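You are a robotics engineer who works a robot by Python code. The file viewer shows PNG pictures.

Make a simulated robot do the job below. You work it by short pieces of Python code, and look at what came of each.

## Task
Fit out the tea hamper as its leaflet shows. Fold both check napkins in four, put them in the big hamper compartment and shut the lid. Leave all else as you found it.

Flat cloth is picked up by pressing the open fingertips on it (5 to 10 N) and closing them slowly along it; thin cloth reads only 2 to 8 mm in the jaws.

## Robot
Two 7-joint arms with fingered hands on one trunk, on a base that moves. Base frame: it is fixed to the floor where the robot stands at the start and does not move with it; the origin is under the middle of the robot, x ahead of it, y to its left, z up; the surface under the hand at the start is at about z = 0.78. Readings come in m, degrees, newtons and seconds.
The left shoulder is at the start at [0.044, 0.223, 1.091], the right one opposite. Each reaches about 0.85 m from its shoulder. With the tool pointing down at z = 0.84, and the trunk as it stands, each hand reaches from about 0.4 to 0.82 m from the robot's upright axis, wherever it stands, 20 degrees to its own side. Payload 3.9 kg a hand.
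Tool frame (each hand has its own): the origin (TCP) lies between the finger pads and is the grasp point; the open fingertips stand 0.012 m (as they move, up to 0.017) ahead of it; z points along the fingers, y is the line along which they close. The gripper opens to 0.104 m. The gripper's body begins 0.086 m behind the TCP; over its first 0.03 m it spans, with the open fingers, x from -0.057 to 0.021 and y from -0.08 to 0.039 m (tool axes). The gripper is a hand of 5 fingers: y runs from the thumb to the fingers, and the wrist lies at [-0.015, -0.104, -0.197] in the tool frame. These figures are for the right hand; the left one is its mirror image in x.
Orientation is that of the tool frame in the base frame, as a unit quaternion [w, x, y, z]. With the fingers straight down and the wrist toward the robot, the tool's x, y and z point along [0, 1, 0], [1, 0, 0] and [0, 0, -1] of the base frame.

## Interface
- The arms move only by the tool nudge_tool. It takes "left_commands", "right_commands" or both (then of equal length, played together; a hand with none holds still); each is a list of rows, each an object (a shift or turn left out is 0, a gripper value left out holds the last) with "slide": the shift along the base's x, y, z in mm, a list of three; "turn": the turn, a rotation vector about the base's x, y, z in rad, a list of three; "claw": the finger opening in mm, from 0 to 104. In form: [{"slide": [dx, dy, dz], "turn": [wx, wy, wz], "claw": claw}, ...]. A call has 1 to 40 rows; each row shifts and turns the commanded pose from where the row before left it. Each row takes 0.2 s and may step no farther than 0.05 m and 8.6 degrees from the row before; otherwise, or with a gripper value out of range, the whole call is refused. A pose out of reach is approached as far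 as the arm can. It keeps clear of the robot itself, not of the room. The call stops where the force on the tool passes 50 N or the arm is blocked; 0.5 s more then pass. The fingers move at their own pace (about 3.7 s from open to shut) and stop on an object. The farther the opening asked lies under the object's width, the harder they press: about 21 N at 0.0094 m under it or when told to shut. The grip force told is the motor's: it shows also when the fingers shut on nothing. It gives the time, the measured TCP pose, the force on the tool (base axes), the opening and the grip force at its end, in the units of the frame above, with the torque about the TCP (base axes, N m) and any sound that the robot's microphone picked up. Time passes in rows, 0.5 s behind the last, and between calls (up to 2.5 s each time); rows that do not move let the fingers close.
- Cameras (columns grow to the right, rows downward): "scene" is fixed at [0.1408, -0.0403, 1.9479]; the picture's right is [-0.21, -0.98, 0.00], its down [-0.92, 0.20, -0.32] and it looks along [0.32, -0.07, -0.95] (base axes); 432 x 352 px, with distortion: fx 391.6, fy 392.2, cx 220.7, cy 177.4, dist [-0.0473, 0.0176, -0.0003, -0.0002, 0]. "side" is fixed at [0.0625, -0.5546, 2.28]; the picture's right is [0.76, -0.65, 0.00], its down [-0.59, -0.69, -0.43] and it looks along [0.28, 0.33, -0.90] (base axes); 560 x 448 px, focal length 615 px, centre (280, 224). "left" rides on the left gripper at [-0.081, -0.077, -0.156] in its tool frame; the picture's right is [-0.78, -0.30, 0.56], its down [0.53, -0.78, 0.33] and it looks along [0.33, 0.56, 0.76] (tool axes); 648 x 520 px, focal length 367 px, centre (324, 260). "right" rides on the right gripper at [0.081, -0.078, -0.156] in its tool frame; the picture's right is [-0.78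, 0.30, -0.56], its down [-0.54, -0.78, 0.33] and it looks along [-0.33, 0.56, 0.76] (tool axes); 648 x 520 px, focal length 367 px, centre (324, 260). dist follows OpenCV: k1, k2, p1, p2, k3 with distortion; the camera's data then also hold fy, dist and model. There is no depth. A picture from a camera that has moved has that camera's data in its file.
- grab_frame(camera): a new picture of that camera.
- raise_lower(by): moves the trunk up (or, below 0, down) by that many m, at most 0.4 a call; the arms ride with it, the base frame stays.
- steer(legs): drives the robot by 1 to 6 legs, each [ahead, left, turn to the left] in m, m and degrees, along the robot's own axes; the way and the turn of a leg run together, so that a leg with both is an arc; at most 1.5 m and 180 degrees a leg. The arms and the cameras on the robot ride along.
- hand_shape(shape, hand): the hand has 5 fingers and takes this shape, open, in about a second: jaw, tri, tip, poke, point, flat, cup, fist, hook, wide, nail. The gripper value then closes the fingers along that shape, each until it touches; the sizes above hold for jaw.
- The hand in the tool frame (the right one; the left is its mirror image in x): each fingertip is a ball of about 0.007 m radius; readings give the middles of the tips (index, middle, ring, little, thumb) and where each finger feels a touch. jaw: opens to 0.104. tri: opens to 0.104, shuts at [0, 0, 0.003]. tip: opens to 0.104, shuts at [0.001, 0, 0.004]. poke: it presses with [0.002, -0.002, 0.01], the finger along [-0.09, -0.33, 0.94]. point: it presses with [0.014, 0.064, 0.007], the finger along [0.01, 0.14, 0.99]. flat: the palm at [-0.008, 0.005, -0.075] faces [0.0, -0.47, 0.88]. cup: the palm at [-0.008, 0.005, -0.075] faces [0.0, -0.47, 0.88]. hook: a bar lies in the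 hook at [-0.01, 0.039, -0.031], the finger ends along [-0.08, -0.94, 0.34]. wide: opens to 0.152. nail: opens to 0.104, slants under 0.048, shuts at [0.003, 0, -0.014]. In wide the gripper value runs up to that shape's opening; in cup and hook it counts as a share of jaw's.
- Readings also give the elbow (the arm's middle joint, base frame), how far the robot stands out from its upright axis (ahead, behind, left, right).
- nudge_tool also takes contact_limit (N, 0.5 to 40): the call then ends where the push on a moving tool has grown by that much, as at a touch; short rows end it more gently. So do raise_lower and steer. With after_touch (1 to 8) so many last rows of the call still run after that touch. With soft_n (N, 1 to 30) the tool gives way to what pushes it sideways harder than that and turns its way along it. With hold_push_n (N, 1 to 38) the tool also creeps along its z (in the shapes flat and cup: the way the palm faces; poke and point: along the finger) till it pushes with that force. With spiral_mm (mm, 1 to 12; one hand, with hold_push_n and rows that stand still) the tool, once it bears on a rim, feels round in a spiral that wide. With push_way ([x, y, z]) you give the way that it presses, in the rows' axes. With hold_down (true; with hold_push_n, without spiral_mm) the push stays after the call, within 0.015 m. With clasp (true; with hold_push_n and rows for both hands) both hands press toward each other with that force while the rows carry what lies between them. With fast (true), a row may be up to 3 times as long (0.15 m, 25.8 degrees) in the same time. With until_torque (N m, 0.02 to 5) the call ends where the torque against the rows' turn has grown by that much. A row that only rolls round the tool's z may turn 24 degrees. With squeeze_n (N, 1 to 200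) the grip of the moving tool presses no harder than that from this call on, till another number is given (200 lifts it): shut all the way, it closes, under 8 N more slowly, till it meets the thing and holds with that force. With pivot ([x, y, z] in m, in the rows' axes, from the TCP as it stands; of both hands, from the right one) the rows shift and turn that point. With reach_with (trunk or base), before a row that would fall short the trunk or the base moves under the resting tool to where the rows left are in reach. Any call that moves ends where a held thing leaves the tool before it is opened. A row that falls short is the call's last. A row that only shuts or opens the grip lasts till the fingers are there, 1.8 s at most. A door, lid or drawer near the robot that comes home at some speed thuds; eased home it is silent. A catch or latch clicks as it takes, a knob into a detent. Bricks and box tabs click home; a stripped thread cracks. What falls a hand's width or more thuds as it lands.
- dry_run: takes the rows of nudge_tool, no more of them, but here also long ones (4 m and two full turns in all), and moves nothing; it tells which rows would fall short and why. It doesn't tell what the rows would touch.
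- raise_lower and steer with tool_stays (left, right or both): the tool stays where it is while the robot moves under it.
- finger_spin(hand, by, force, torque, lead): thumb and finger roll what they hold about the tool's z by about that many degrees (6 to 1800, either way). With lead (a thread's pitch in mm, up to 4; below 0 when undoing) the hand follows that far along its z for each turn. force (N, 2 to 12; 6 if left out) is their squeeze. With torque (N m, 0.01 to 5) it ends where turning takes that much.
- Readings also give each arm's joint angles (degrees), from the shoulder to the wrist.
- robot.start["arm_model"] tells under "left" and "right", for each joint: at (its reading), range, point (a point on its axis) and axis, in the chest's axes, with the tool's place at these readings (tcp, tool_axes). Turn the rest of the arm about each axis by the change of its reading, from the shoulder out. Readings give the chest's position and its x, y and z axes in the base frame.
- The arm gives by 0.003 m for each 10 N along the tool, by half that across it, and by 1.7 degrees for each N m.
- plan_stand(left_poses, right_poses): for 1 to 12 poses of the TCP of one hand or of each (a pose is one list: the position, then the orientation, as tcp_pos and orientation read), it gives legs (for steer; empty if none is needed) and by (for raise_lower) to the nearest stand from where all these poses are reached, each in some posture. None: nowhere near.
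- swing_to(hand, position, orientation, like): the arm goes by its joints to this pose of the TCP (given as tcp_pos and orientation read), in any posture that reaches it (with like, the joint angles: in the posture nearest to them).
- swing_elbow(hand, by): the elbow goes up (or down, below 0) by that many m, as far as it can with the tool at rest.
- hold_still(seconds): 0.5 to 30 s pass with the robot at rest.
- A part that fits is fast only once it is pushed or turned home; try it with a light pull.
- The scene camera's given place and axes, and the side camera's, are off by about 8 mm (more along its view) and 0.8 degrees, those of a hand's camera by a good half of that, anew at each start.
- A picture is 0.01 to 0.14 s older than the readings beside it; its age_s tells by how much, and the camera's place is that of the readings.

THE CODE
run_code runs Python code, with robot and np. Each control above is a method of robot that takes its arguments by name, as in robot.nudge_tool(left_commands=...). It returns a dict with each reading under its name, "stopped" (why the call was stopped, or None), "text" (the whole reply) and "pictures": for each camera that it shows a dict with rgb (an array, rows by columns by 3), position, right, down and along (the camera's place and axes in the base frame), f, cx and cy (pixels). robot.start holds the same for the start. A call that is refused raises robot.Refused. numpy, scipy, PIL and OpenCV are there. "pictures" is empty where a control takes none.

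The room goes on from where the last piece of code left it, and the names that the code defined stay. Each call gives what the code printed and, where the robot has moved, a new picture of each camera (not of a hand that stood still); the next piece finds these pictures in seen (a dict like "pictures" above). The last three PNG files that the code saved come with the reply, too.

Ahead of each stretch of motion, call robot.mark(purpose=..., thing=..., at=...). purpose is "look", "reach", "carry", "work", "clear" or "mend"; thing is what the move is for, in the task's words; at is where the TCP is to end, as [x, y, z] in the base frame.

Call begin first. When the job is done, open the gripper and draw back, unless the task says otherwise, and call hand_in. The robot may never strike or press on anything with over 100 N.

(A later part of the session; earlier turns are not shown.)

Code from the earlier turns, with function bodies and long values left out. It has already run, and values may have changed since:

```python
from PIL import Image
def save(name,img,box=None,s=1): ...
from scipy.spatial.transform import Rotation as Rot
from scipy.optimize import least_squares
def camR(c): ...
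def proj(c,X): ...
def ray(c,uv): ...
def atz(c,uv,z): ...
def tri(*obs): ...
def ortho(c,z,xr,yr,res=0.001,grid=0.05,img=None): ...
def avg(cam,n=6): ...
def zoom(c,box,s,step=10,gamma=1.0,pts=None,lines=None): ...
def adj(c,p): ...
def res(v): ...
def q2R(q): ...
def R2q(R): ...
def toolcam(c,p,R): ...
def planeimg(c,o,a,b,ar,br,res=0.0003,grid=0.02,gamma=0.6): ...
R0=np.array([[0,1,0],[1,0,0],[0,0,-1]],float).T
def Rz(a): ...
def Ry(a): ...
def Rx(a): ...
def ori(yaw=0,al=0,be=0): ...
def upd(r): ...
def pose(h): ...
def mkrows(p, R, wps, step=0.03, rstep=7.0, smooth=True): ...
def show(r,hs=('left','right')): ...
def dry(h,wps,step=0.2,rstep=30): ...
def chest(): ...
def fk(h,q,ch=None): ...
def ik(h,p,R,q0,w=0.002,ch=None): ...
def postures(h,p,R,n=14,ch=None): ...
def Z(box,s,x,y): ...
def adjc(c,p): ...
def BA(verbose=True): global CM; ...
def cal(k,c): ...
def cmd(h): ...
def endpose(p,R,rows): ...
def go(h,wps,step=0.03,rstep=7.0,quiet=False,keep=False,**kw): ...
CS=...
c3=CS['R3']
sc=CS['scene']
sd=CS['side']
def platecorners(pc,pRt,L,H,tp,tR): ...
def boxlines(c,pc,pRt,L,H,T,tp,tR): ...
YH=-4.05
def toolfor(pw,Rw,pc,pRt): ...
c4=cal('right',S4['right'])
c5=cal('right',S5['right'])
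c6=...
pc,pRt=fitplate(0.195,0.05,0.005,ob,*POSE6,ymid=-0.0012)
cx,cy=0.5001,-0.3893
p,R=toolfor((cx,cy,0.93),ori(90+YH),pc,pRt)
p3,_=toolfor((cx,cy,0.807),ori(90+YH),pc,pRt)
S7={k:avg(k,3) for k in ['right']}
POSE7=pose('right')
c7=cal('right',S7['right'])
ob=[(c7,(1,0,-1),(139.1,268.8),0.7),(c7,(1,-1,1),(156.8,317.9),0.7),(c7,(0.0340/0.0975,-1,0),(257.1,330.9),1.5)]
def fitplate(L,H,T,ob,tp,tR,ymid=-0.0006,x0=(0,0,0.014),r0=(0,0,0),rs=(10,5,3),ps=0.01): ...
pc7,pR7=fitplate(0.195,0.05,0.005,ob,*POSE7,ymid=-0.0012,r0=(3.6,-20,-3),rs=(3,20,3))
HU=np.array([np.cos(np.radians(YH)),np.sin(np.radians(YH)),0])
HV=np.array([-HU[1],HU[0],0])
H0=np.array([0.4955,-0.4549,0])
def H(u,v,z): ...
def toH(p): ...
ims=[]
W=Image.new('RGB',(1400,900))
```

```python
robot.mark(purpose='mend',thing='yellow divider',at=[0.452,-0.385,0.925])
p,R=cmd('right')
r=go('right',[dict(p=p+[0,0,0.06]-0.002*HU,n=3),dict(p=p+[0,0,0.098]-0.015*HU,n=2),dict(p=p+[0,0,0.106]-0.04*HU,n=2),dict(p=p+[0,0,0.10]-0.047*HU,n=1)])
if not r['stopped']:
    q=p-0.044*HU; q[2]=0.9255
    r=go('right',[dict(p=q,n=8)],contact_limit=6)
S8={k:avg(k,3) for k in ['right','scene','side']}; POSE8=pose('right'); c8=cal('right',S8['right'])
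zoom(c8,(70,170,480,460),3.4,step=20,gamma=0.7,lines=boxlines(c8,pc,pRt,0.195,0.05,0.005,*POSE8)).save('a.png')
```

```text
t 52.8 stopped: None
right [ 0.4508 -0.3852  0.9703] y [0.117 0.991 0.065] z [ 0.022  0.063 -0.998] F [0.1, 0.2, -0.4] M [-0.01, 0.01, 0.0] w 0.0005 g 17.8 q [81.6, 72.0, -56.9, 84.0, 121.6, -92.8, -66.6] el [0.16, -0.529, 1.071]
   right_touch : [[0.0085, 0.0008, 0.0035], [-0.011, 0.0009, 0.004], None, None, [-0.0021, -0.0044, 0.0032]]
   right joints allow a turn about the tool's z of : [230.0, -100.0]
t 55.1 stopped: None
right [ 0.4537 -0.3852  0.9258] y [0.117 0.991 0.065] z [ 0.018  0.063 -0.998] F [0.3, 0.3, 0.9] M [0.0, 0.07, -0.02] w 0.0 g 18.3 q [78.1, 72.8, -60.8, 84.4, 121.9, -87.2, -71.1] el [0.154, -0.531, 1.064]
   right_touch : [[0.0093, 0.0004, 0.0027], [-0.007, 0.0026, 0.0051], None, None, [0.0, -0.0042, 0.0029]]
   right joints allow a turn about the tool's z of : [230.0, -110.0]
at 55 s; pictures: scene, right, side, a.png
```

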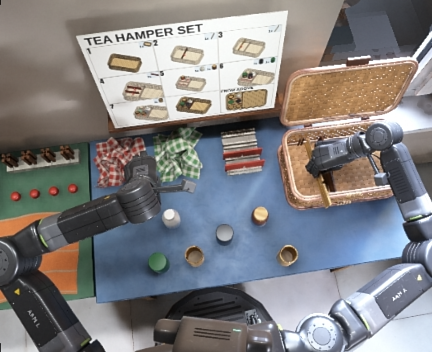

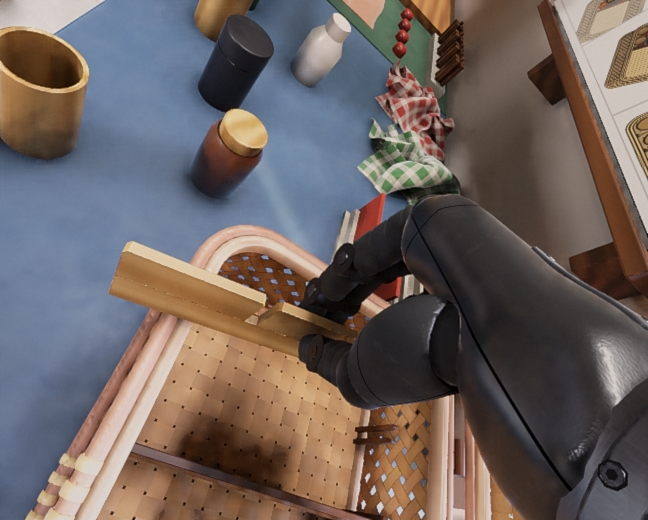

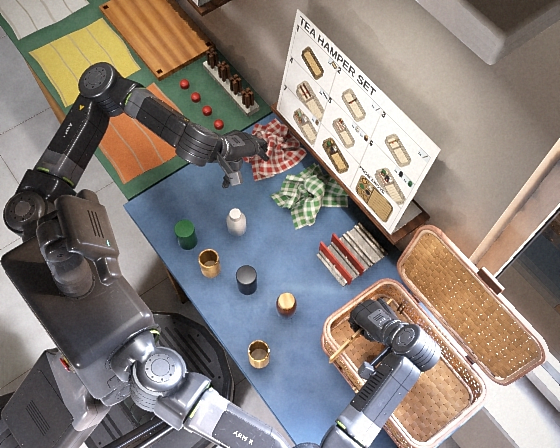

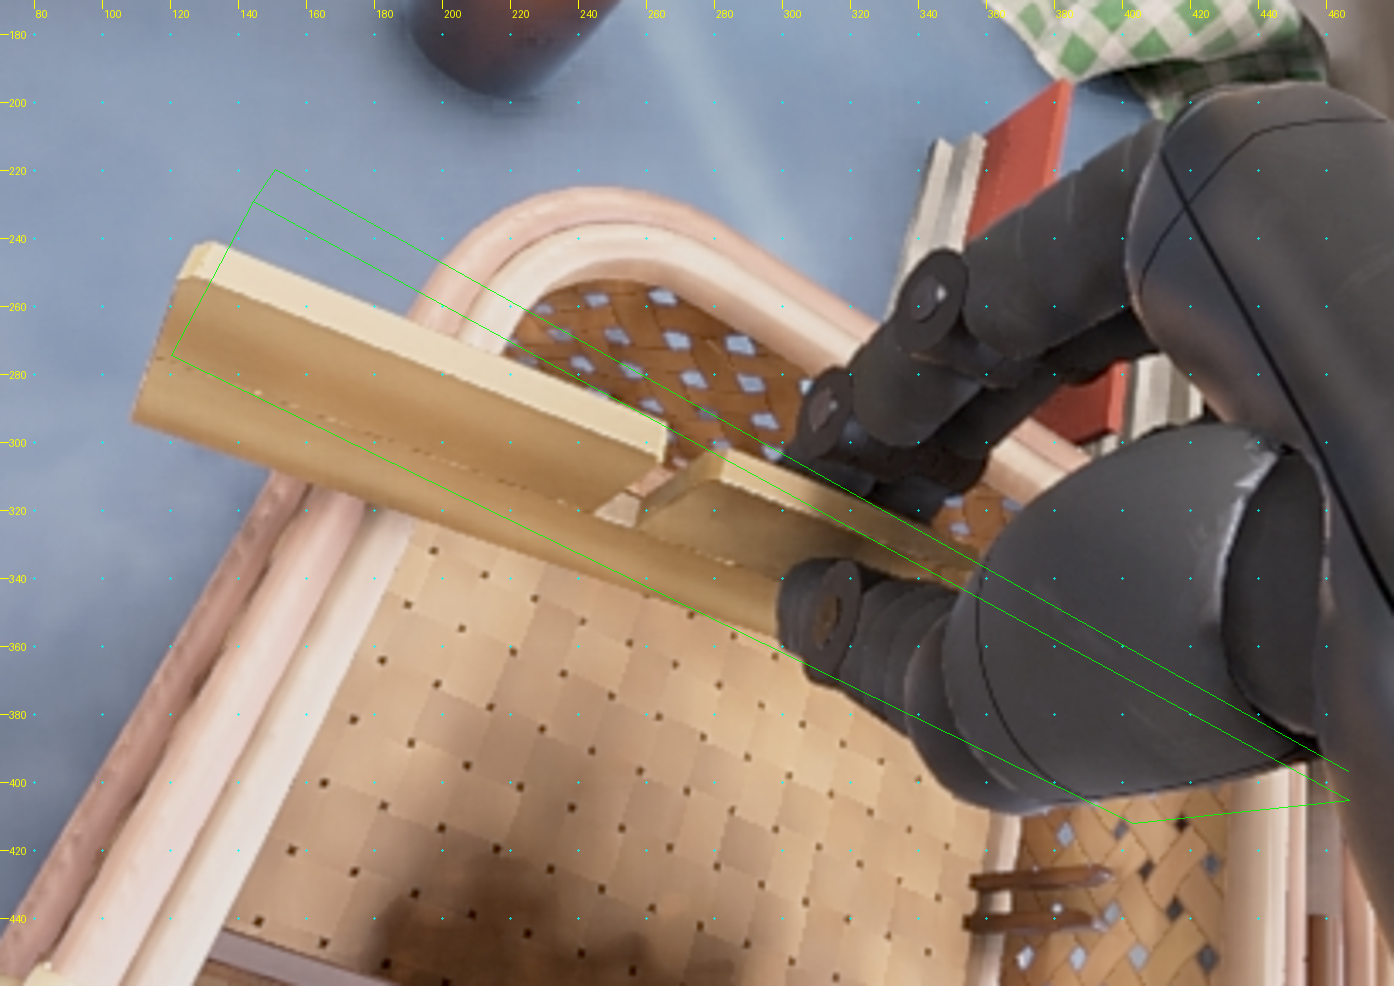

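```python
robot.mark(purpose='carry',thing='yellow divider',at=[0.5,-0.39,0.825])
p,R=cmd('right')
r=go('right',[dict(p=p+[0,0,0.014]+0.004*HU,n=1),dict(p=(0.499,-0.3883,0.940),n=3)])
S9={k:avg(k,4) for k in ['right','scene','side']}; POSE9=pose('right'); c9=cal('right',S9['right'])
zoom(c9,(70,170,480,460),3.4,step=20,gamma=0.7).save('a.png')
zoom(S9['scene'],(285,110,375,215),10).save('b.png')
zoom(S9['side'],(330,280,430,380),10).save('c.png')
```

```text
t 56.5 stopped: None
right [ 0.4995 -0.3885  0.9399] y [0.117 0.991 0.067] z [ 0.02   0.065 -0.998] F [-0.6, 0.1, -0.9] M [0.03, -0.08, -0.06] w 0.0004 g 18.1 q [82.5, 63.8, -59.9, 71.7, 117.9, -92.9, -72.6] el [0.201, -0.509, 1.061]
   right_touch : [[0.0068, 0.0018, 0.0029], [-0.0072, 0.0006, 0.004], None, None, [0.0012, -0.0032, 0.0027]]
   right joints allow a turn about the tool's z of : [240.0, -90.0]
at 56 s; pictures: scene, right, side, a.png, b.png, c.png
```

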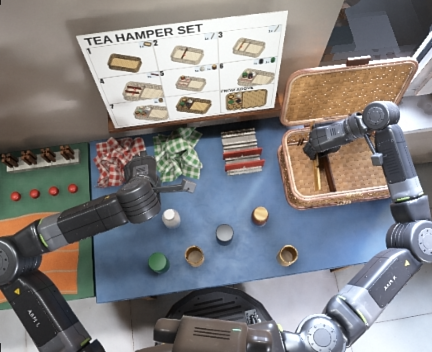

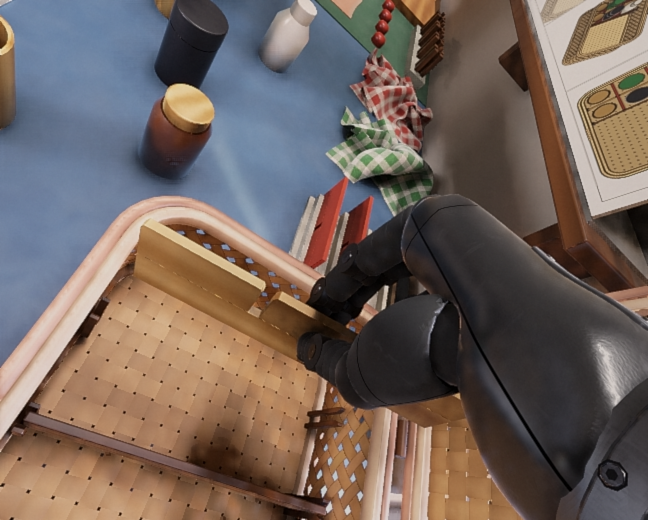

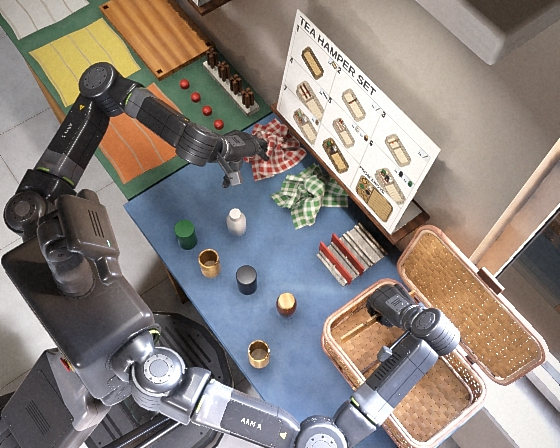

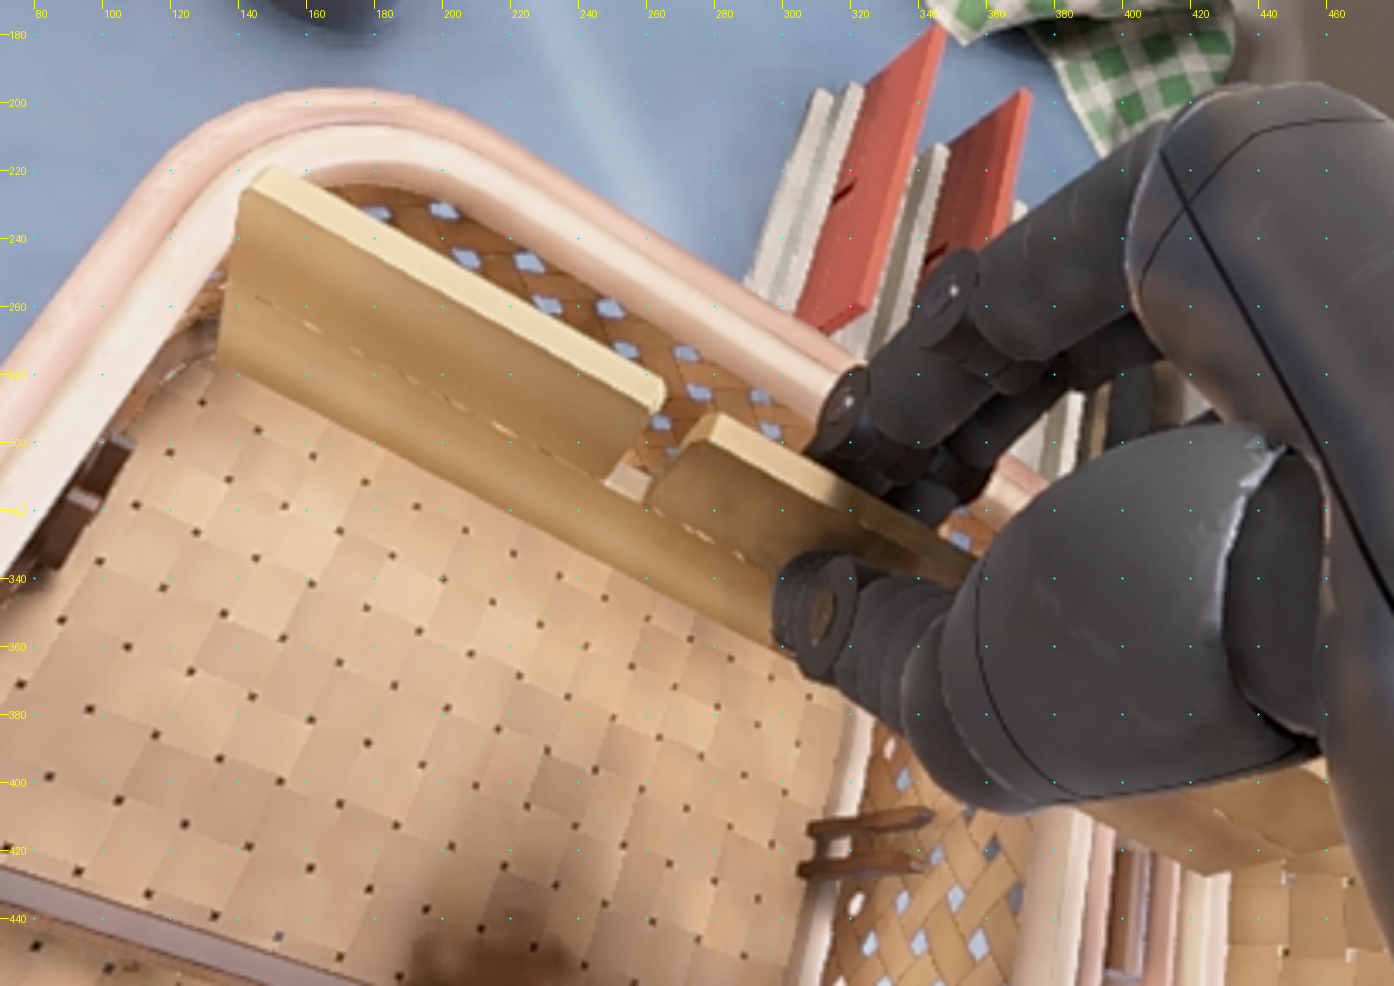

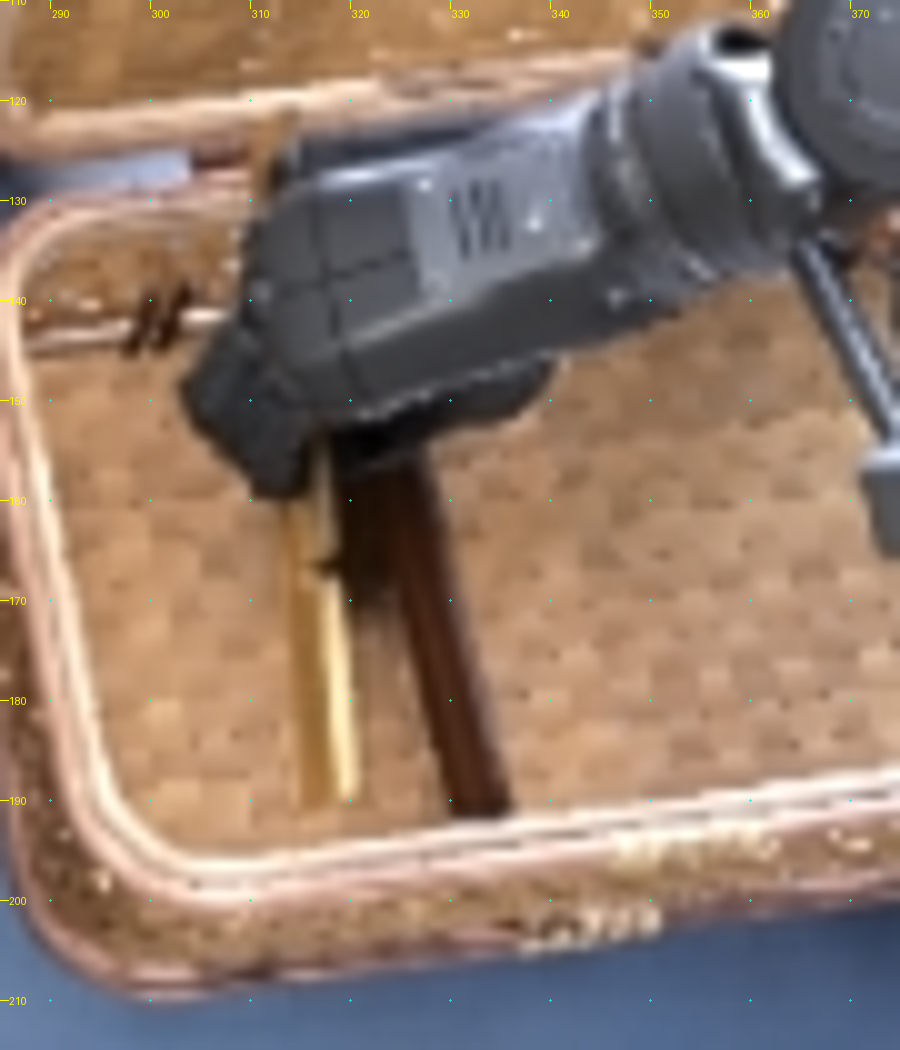

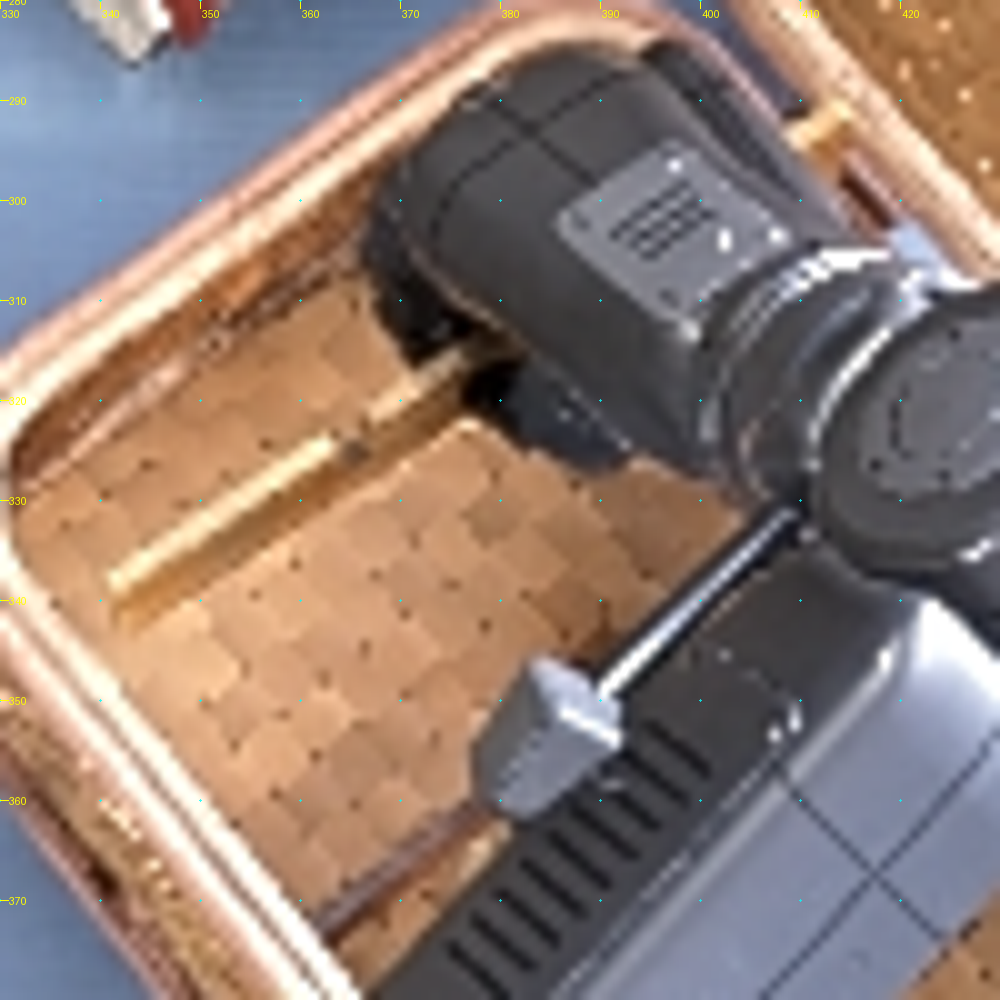

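```python
ob=[(c9,(1,0,-1),(145.6,222.1),0.7),(c9,(1,-1,1),(133.2,276.5),0.7),(c9,(-1,-1,1),(425,427.4),0.7),(c9,(0.0340/0.0975,-1,0),(253.8,315),1.2),
(sc,(1,0,-1),(319.7,189.7),0.6),(sc,(-1,0,-1),(314,120.8),1.0),(sd,(1,0,-1),(341.2,338.6),0.6),(sd,(-1,0,-1),(414.8,290.8),1.0)]
pc,pRt=fitplate(0.195,0.05,0.005,ob,*POSE9,ymid=-0.001,rs=(10,10,10))
print([toH(x) for x in platecorners(pc,pRt,0.195,0.05,*POSE9)])
for nm,u in [('fL',(70+118/3.4,170+440/3.4)),('fR',(70+85/3.4,170+499/3.4)),('bL',(70+922/3.4,170+816/3.4)),('bR',(70+914/3.4,170+865/3.4))]: print(nm,toH(atz(c9,u,0.836)))
zoom(c9,(70,170,480,460),3.4,step=20,gamma=0.7,lines=boxlines(c9,pc,pRt,0.195,0.05,0.005,*POSE9)).save('a.png')
ims=[]
for c in (c9,c7,c6,c4):
    ims.append(planeimg(c,H(0,0,0.880),HU,HV,(-0.12,-0.085),(0.0,0.03),0.0001,grid=0.005,gamma=1.2))
    ims.append(planeimg(c,H(0,0,0.880),HU,HV,(0.085,0.12),(0.0,0.03) if c is not c4 else (-0.05,-0.02),0.0001,grid=0.005,gamma=1.2))
W=Image.new('RGB',(1400,600))
for i,im in enumerate(ims): W.paste(im,((i%4)*350,(i//4)*300))
W.save('b.png')
```

```text
centre(tool) [-0.0016 -0.0014  0.0111] rot [ 5.11 -9.09  2.38] res [-1.  -1.1  1.4  0.9 -0.7  0.1 -0.2  0.5  1.4 -1.2  0.4 -0.9  0.2 -0.3 -0.4 -0.4 -0.6]
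[array([-0.0988,  0.0756,  0.9369]), array([-0.0905,  0.0739,  0.8876]), array([0.1009, 0.056 , 0.9205]), array([0.0925, 0.0577, 0.9698])]
fL [-0.0986  0.0715  0.836 ]
fR [-0.0977  0.0595  0.836 ]
bL [0.0956 0.0698 0.836 ]
bR [0.096  0.0586 0.836 ]
at 56 s; pictures: a.png, b.png
```

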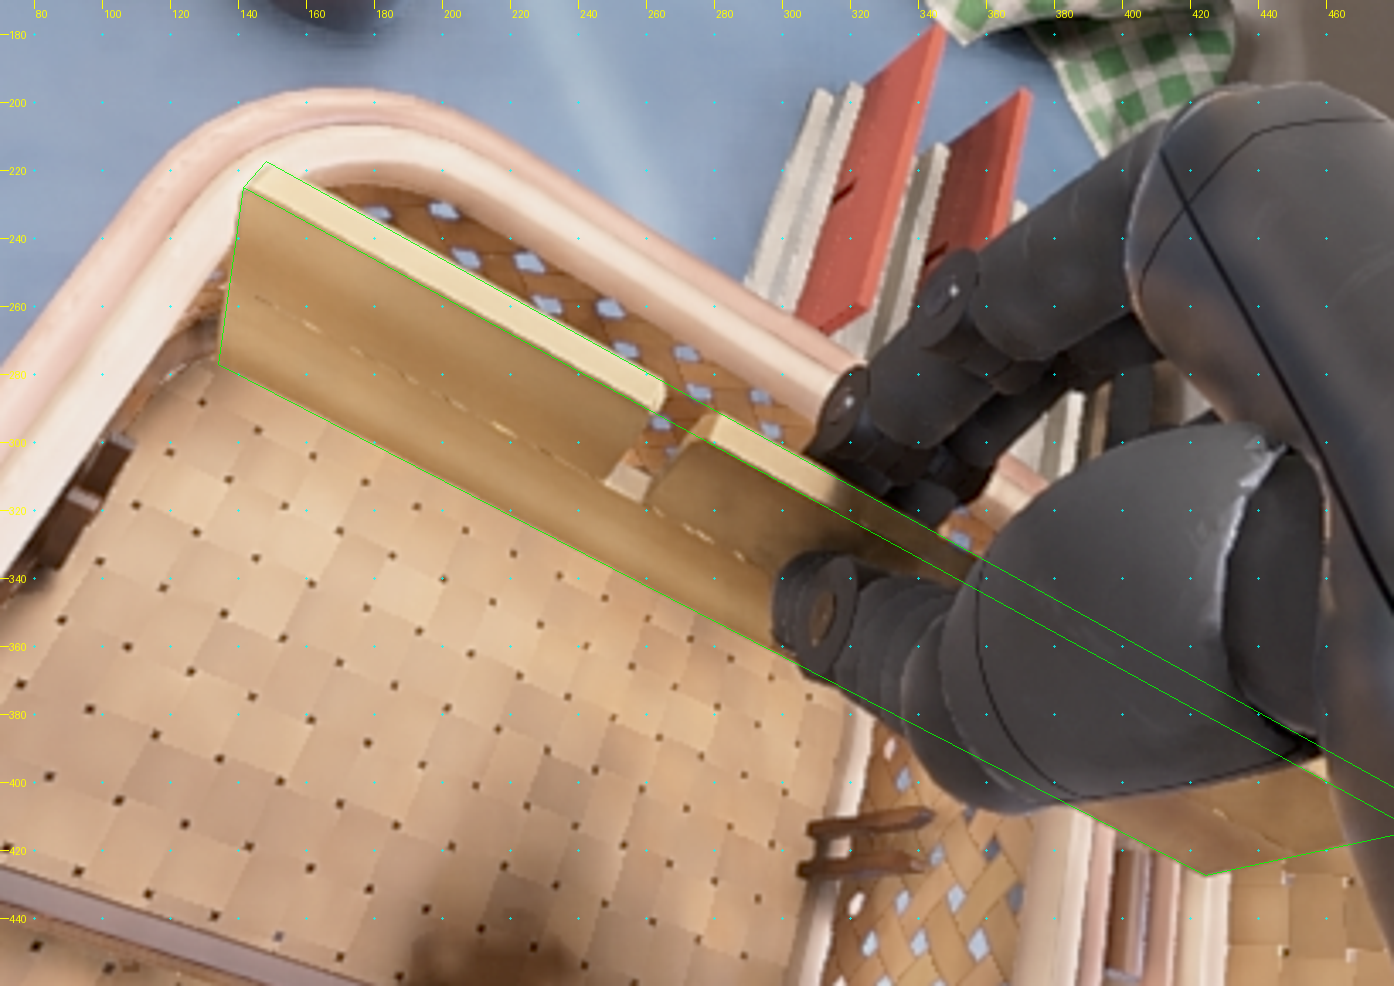

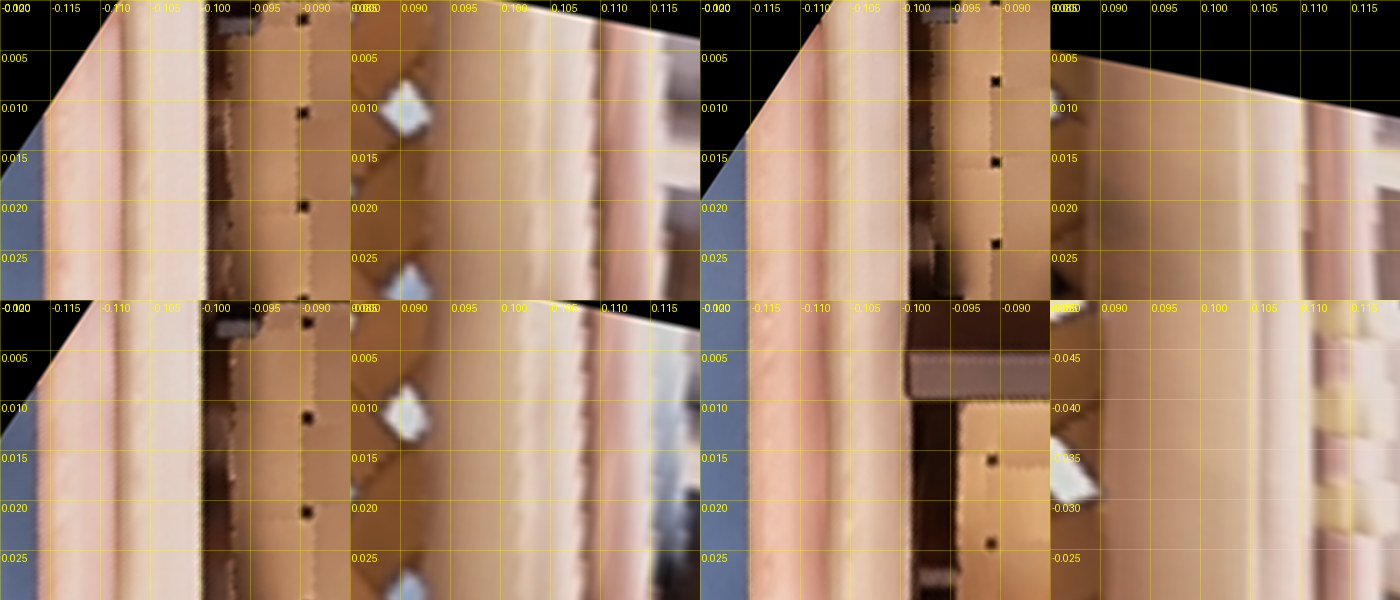

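```python
def plateR(pitch,dy=0): return Rz(YH+dy)@Ry(-pitch)@Rz(90)@R0   # pitch>0: far end higher
wps=[]
for u,z,pt,n in [(0.0008,0.9185,3.5,2),(0.0003,0.9085,3.5,1),(-0.0028,0.9075,3.5,1),(-0.0028,0.893,3,2),(-0.001,0.870,0,3)]:
    p,R=toolfor(H(u,0.0649,z),plateR(pt,-0.3),pc,pRt); wps.append(dict(p=p,R=R,n=n))
    print([toH(x).round(4) for x in platecorners(pc,pRt,0.195,0.05,p,R)[1:3]])
r=go('right',wps,contact_limit=3)
S10={k:avg(k,4) for k in ['right','scene','side']}; POSE10=pose('right'); c10=cal('right',S10['right'])
zoom(c10,(70,170,480,460),3.4,step=20,gamma=0.6,lines=boxlines(c10,pc,pRt,0.195,0.05,0.005,*POSE10)).save('a.png')
```

```text
[array([-0.095 ,  0.0654,  0.8876]), array([0.0996, 0.0644, 0.8995])]
[array([-0.0955,  0.0654,  0.8776]), array([0.0991, 0.0644, 0.8895])]
[array([-0.0986,  0.0654,  0.8766]), array([0.096 , 0.0644, 0.8885])]
[array([-0.0989,  0.0654,  0.8629]), array([0.0959, 0.0644, 0.8731])]
[array([-0.0985,  0.0654,  0.845 ]), array([0.0965, 0.0644, 0.845 ])]
t 60.2 stopped: None
right [ 0.4997 -0.3901  0.8812] y [0.045 0.995 0.091] z [-0.153  0.097 -0.983] F [0.0, 0.1, -0.5] M [0.02, 0.0, 0.0] w 0.0 g 17.6 q [80.4, 55.8, -64.0, 56.9, 118.7, -100.3, -80.3] el [0.237, -0.484, 1.043]
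   right_touch : [[0.0094, 0.0022, 0.0033], [-0.0088, 0.0004, 0.0029], None, None, [0.0003, -0.0042, 0.0038]]
   right joints allow a turn about the tool's z of : [250.0, -20.0]
at 60 s; pictures: scene, right, side, a.png
```

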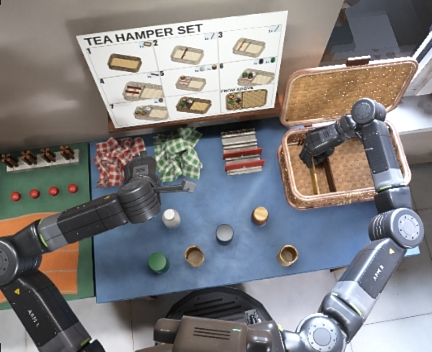

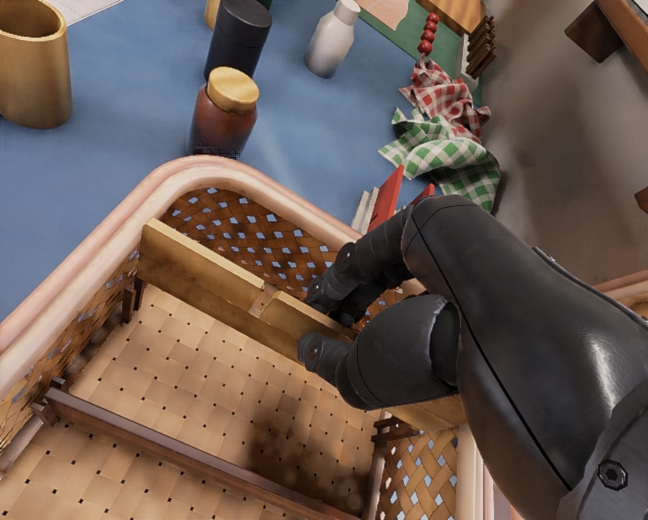

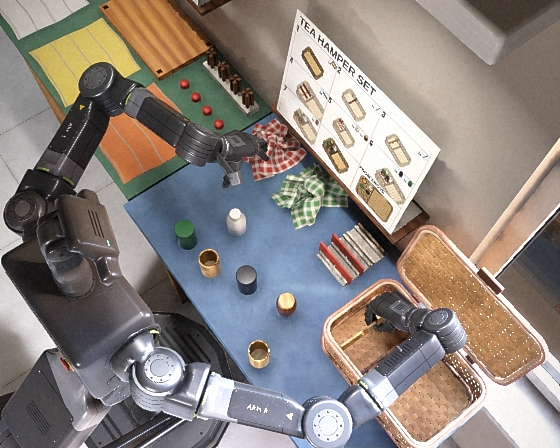

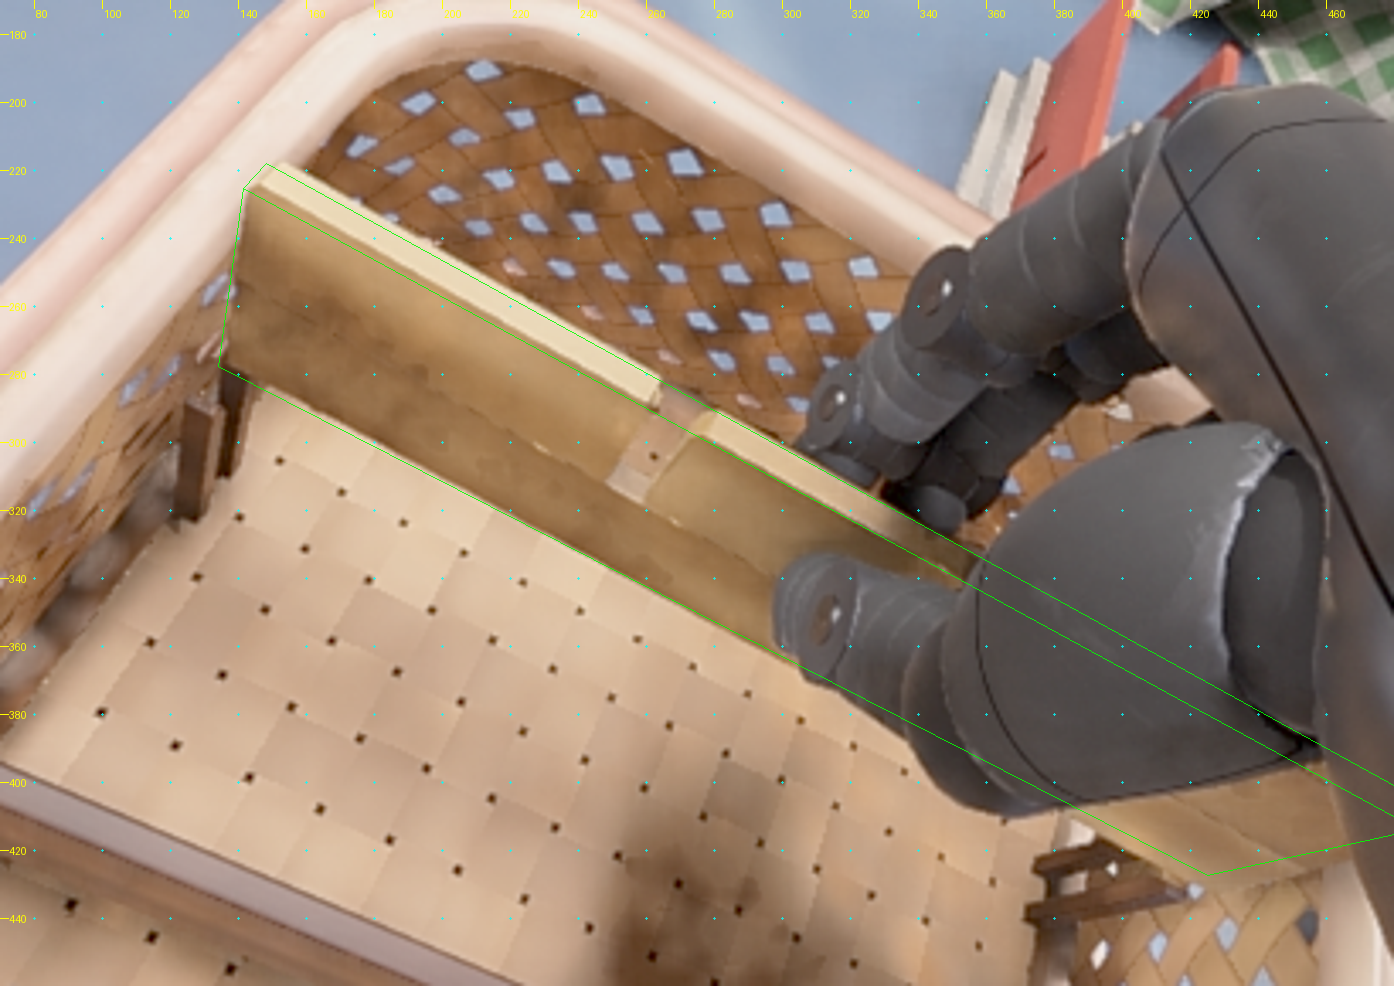

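```python
zoom(c10,(105,200,185,335),8,step=10,gamma=0.6).save('a.png')
zoom(c10,(365,395,475,455),11,step=10,gamma=0.9).save('b.png')
zoom(S10['side'],(330,280,430,380),10,lines=boxlines(sd,pc,pRt,0.195,0.05,0.005,*POSE10)).save('c.png')
```

```text
at 60 s; pictures: a.png, b.png, c.png
```

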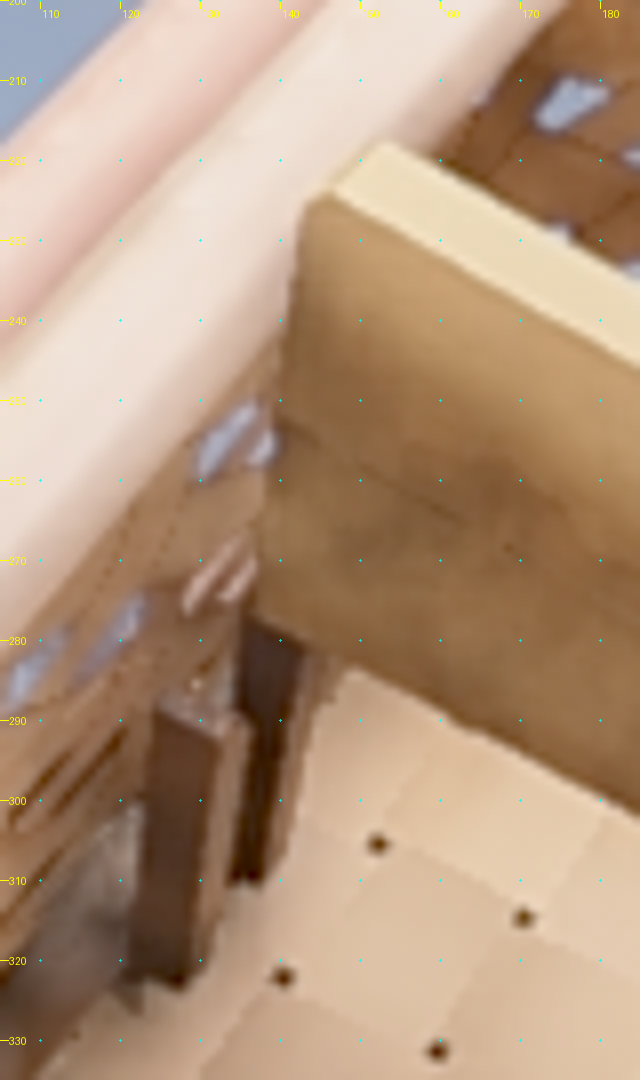

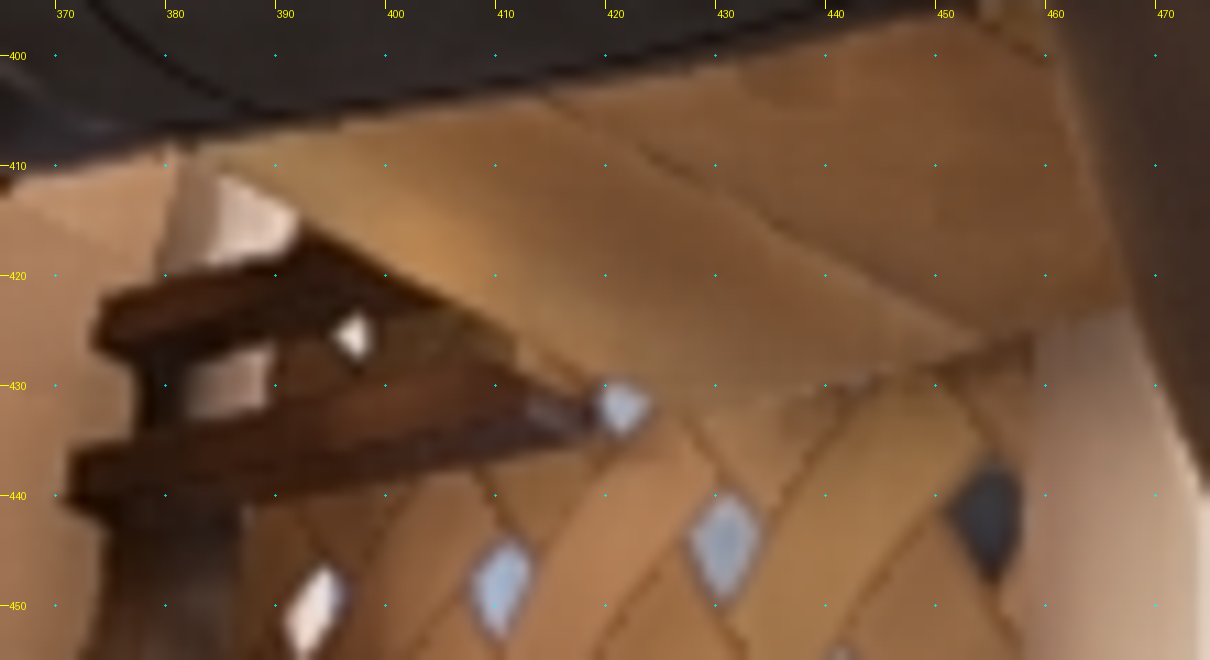

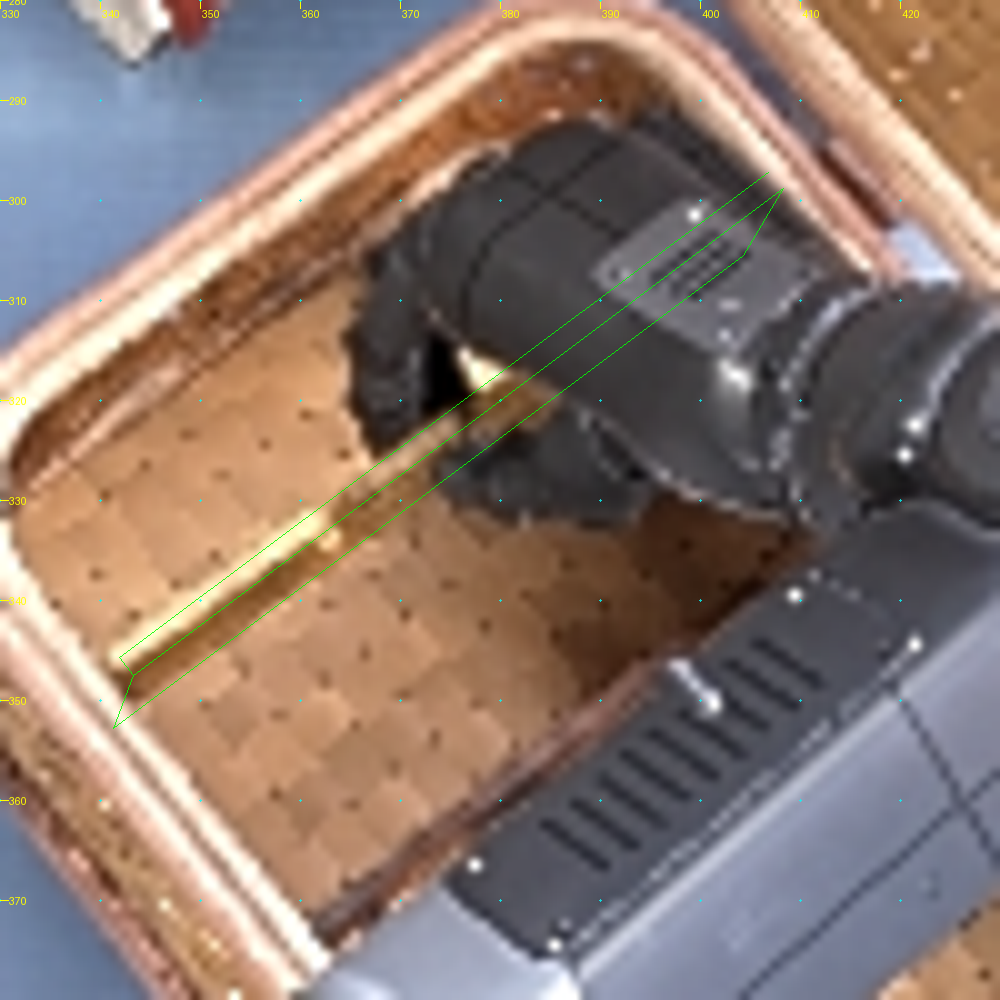

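```python
ob=[(c10,(0.98,0,-1),(149.5,220.8),0.7),(c10,(1,-1,1),(135.8,276.8),0.7),(c10,(-1,-1,1),(426.5,433.5),0.8),(c10,(0.0340/0.0975,-1,0),(254.4,314.7),1.2),(sd,(0.98,0,-1),(341.3,346.3),0.6)]
pc2,pR2=fitplate(0.195,0.05,0.005,ob,*POSE10,ymid=-0.0014,rs=(3,3,3),x0=pc,r0=np.degrees(Rot.from_matrix(pRt).as_rotvec()),ps=0.003)
print([toH(x).round(4) for x in platecorners(pc2,pR2,0.195,0.05,*POSE10)])
for nm,u in [('fR',(129.8,289.8)),('bR',(416,433))]: print(nm,toH(atz(c10,u,0.836)))
```

```text
centre(tool) [-0.0008 -0.002   0.0109] rot [  6.11 -10.48   4.15] res [ 0.3  0.2 -0.1 -0.3  0.4 -0.  -1.6  0.1  1.3 -1.  -0.4]
[array([-0.0992,  0.0683,  0.893 ]), array([-0.0981,  0.0672,  0.843 ]), array([0.0967, 0.0596, 0.8474]), array([0.0956, 0.0606, 0.8974])]
fR [-0.0979  0.0596  0.836 ]
bR [0.097 0.059 0.836]
at 60 s; pictures: none, as the robot has not moved
```

```python
pc,pRt=pc2,pR2
wps=[]
for u,z,n in [(-0.001,0.867,2),(-0.001,0.852,3)]:
    p,R=toolfor(H(u,0.0651,z),plateR(0,-0.2),pc,pRt); wps.append(dict(p=p,R=R,n=n))
r=go('right',wps,contact_limit=2)
S11={k:avg(k,3) for k in ['right']}; POSE11=pose('right'); c11=cal('right',S11['right'])
zoom(c11,(70,170,480,460),3.4,step=20,gamma=0.6,lines=boxlines(c11,pc,pRt,0.195,0.05,0.005,*POSE11)).save('a.png')
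```

```text
t 61.5 stopped: stopped in row 4 (right hand): the force on the tool changed by as much as was asked; the commanded pose now lies on the row's line, as far along as the tool got
right [ 0.5008 -0.3888  0.8788] y [0.019 0.994 0.107] z [-0.174  0.108 -0.979] F [-0.3, 0.2, -0.5] M [0.0, -0.01, -0.01] w 0.0 g 18.6 q [80.6, 53.8, -64.1, 53.5, 118.7, -102.8, -82.2] el [0.246, -0.477, 1.042]
   right_touch : [[0.0089, 0.0019, 0.0023], [-0.0091, 0.0001, 0.0036], None, None, [0.0001, -0.004, 0.0035]]
   right joints allow a turn about the tool's z of : [250.0, -20.0]
   stopped in row 4 (right hand) : the force on the tool changed by as much as was asked; the commanded pose now lies on the row's line, as far along as the tool got
at 61 s; pictures: scene, side, a.png
```

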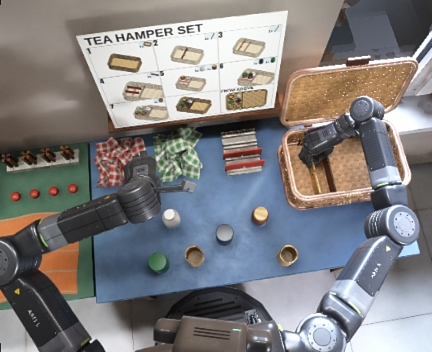

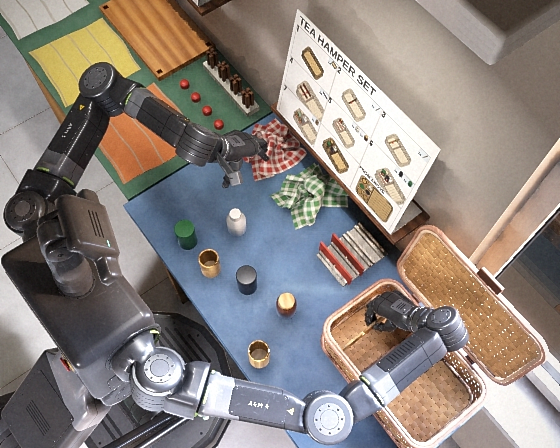

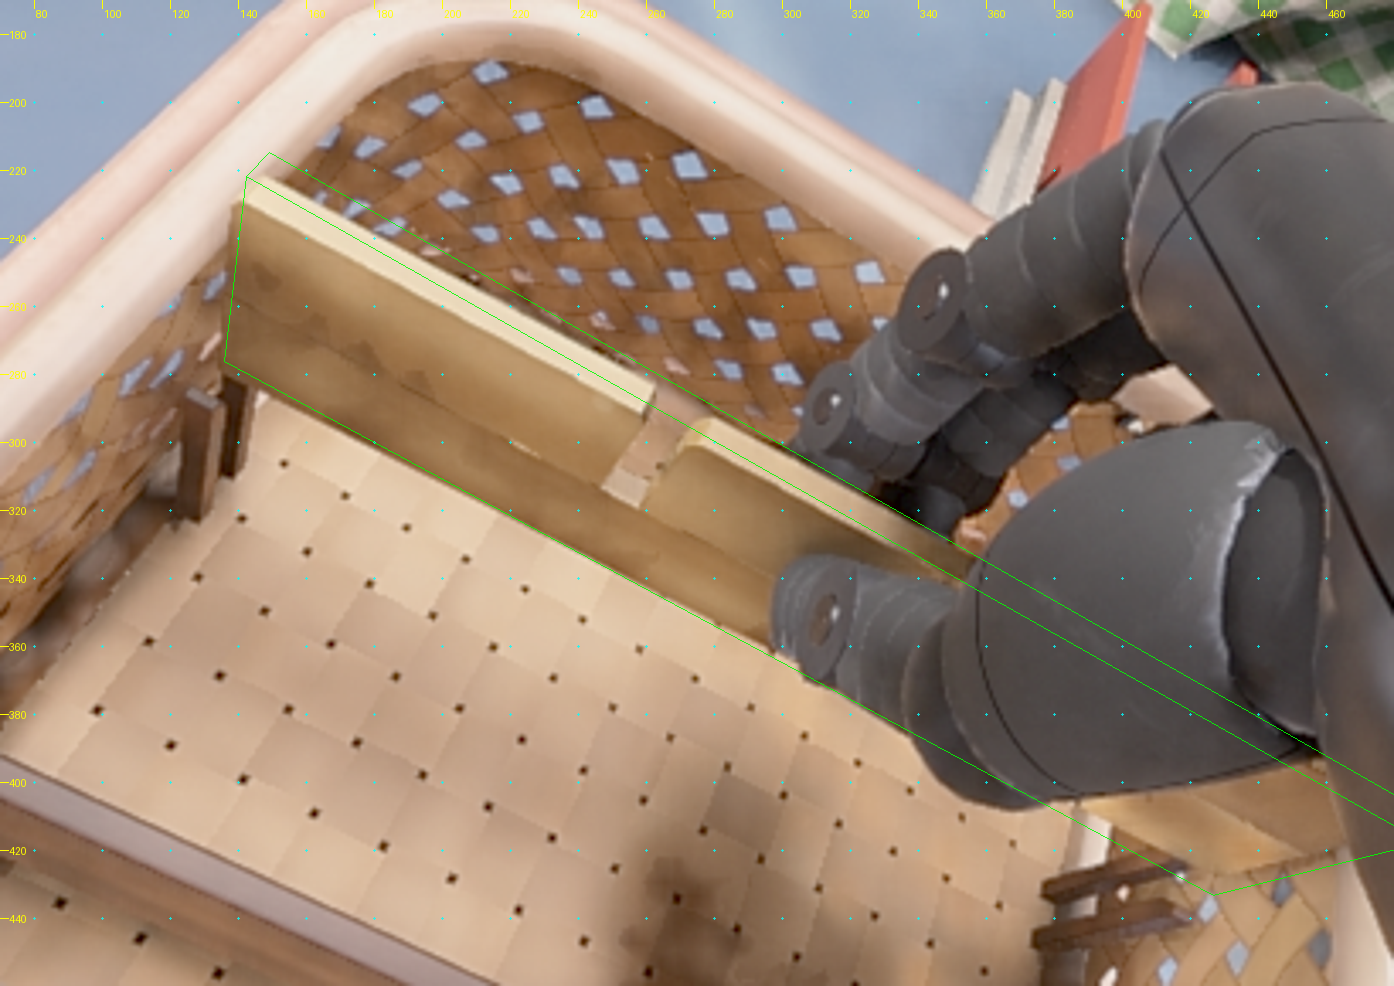

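```python
ob=[(c11,(0.98,0,-1),(146.3,225.3),0.9),(c11,(1,-1,1),(135,279.4),0.7),(c11,(-1,-1,1),(427.4,428.4),0.8),(c11,(0.0340/0.0975,-1,0),(70+620/3.4,170+498/3.4),1.2)]
pc2,pR2=fitplate(0.195,0.05,0.005,ob,*POSE11,ymid=-0.0015,rs=(3,3,3),x0=pc,r0=np.degrees(Rot.from_matrix(pRt).as_rotvec()),ps=0.003)
print([toH(x).round(4) for x in platecorners(pc2,pR2,0.195,0.05,*POSE11)])
zoom(c11,(105,200,185,335),8,step=10,gamma=0.6,lines=boxlines(c11,pc2,pR2,0.195,0.05,0.005,*POSE11)).save('a.png')
zoom(c11,(365,395,475,455),11,step=10,gamma=0.9,lines=boxlines(c11,pc2,pR2,0.195,0.05,0.005,*POSE11)).save('b.png')
```

```text
centre(tool) [-0.0012 -0.0019  0.0111] rot [  4.7  -10.52   2.6 ] res [ 0.2  0.4 -0.4 -0.3  0.2  0.3 -0.1 -0.1 -0.5]
[array([-0.0978,  0.0638,  0.8921]), array([-0.0976,  0.0648,  0.8421]), array([0.0974, 0.0673, 0.8429]), array([0.0972, 0.0663, 0.8929])]
at 61 s; pictures: a.png, b.png
```

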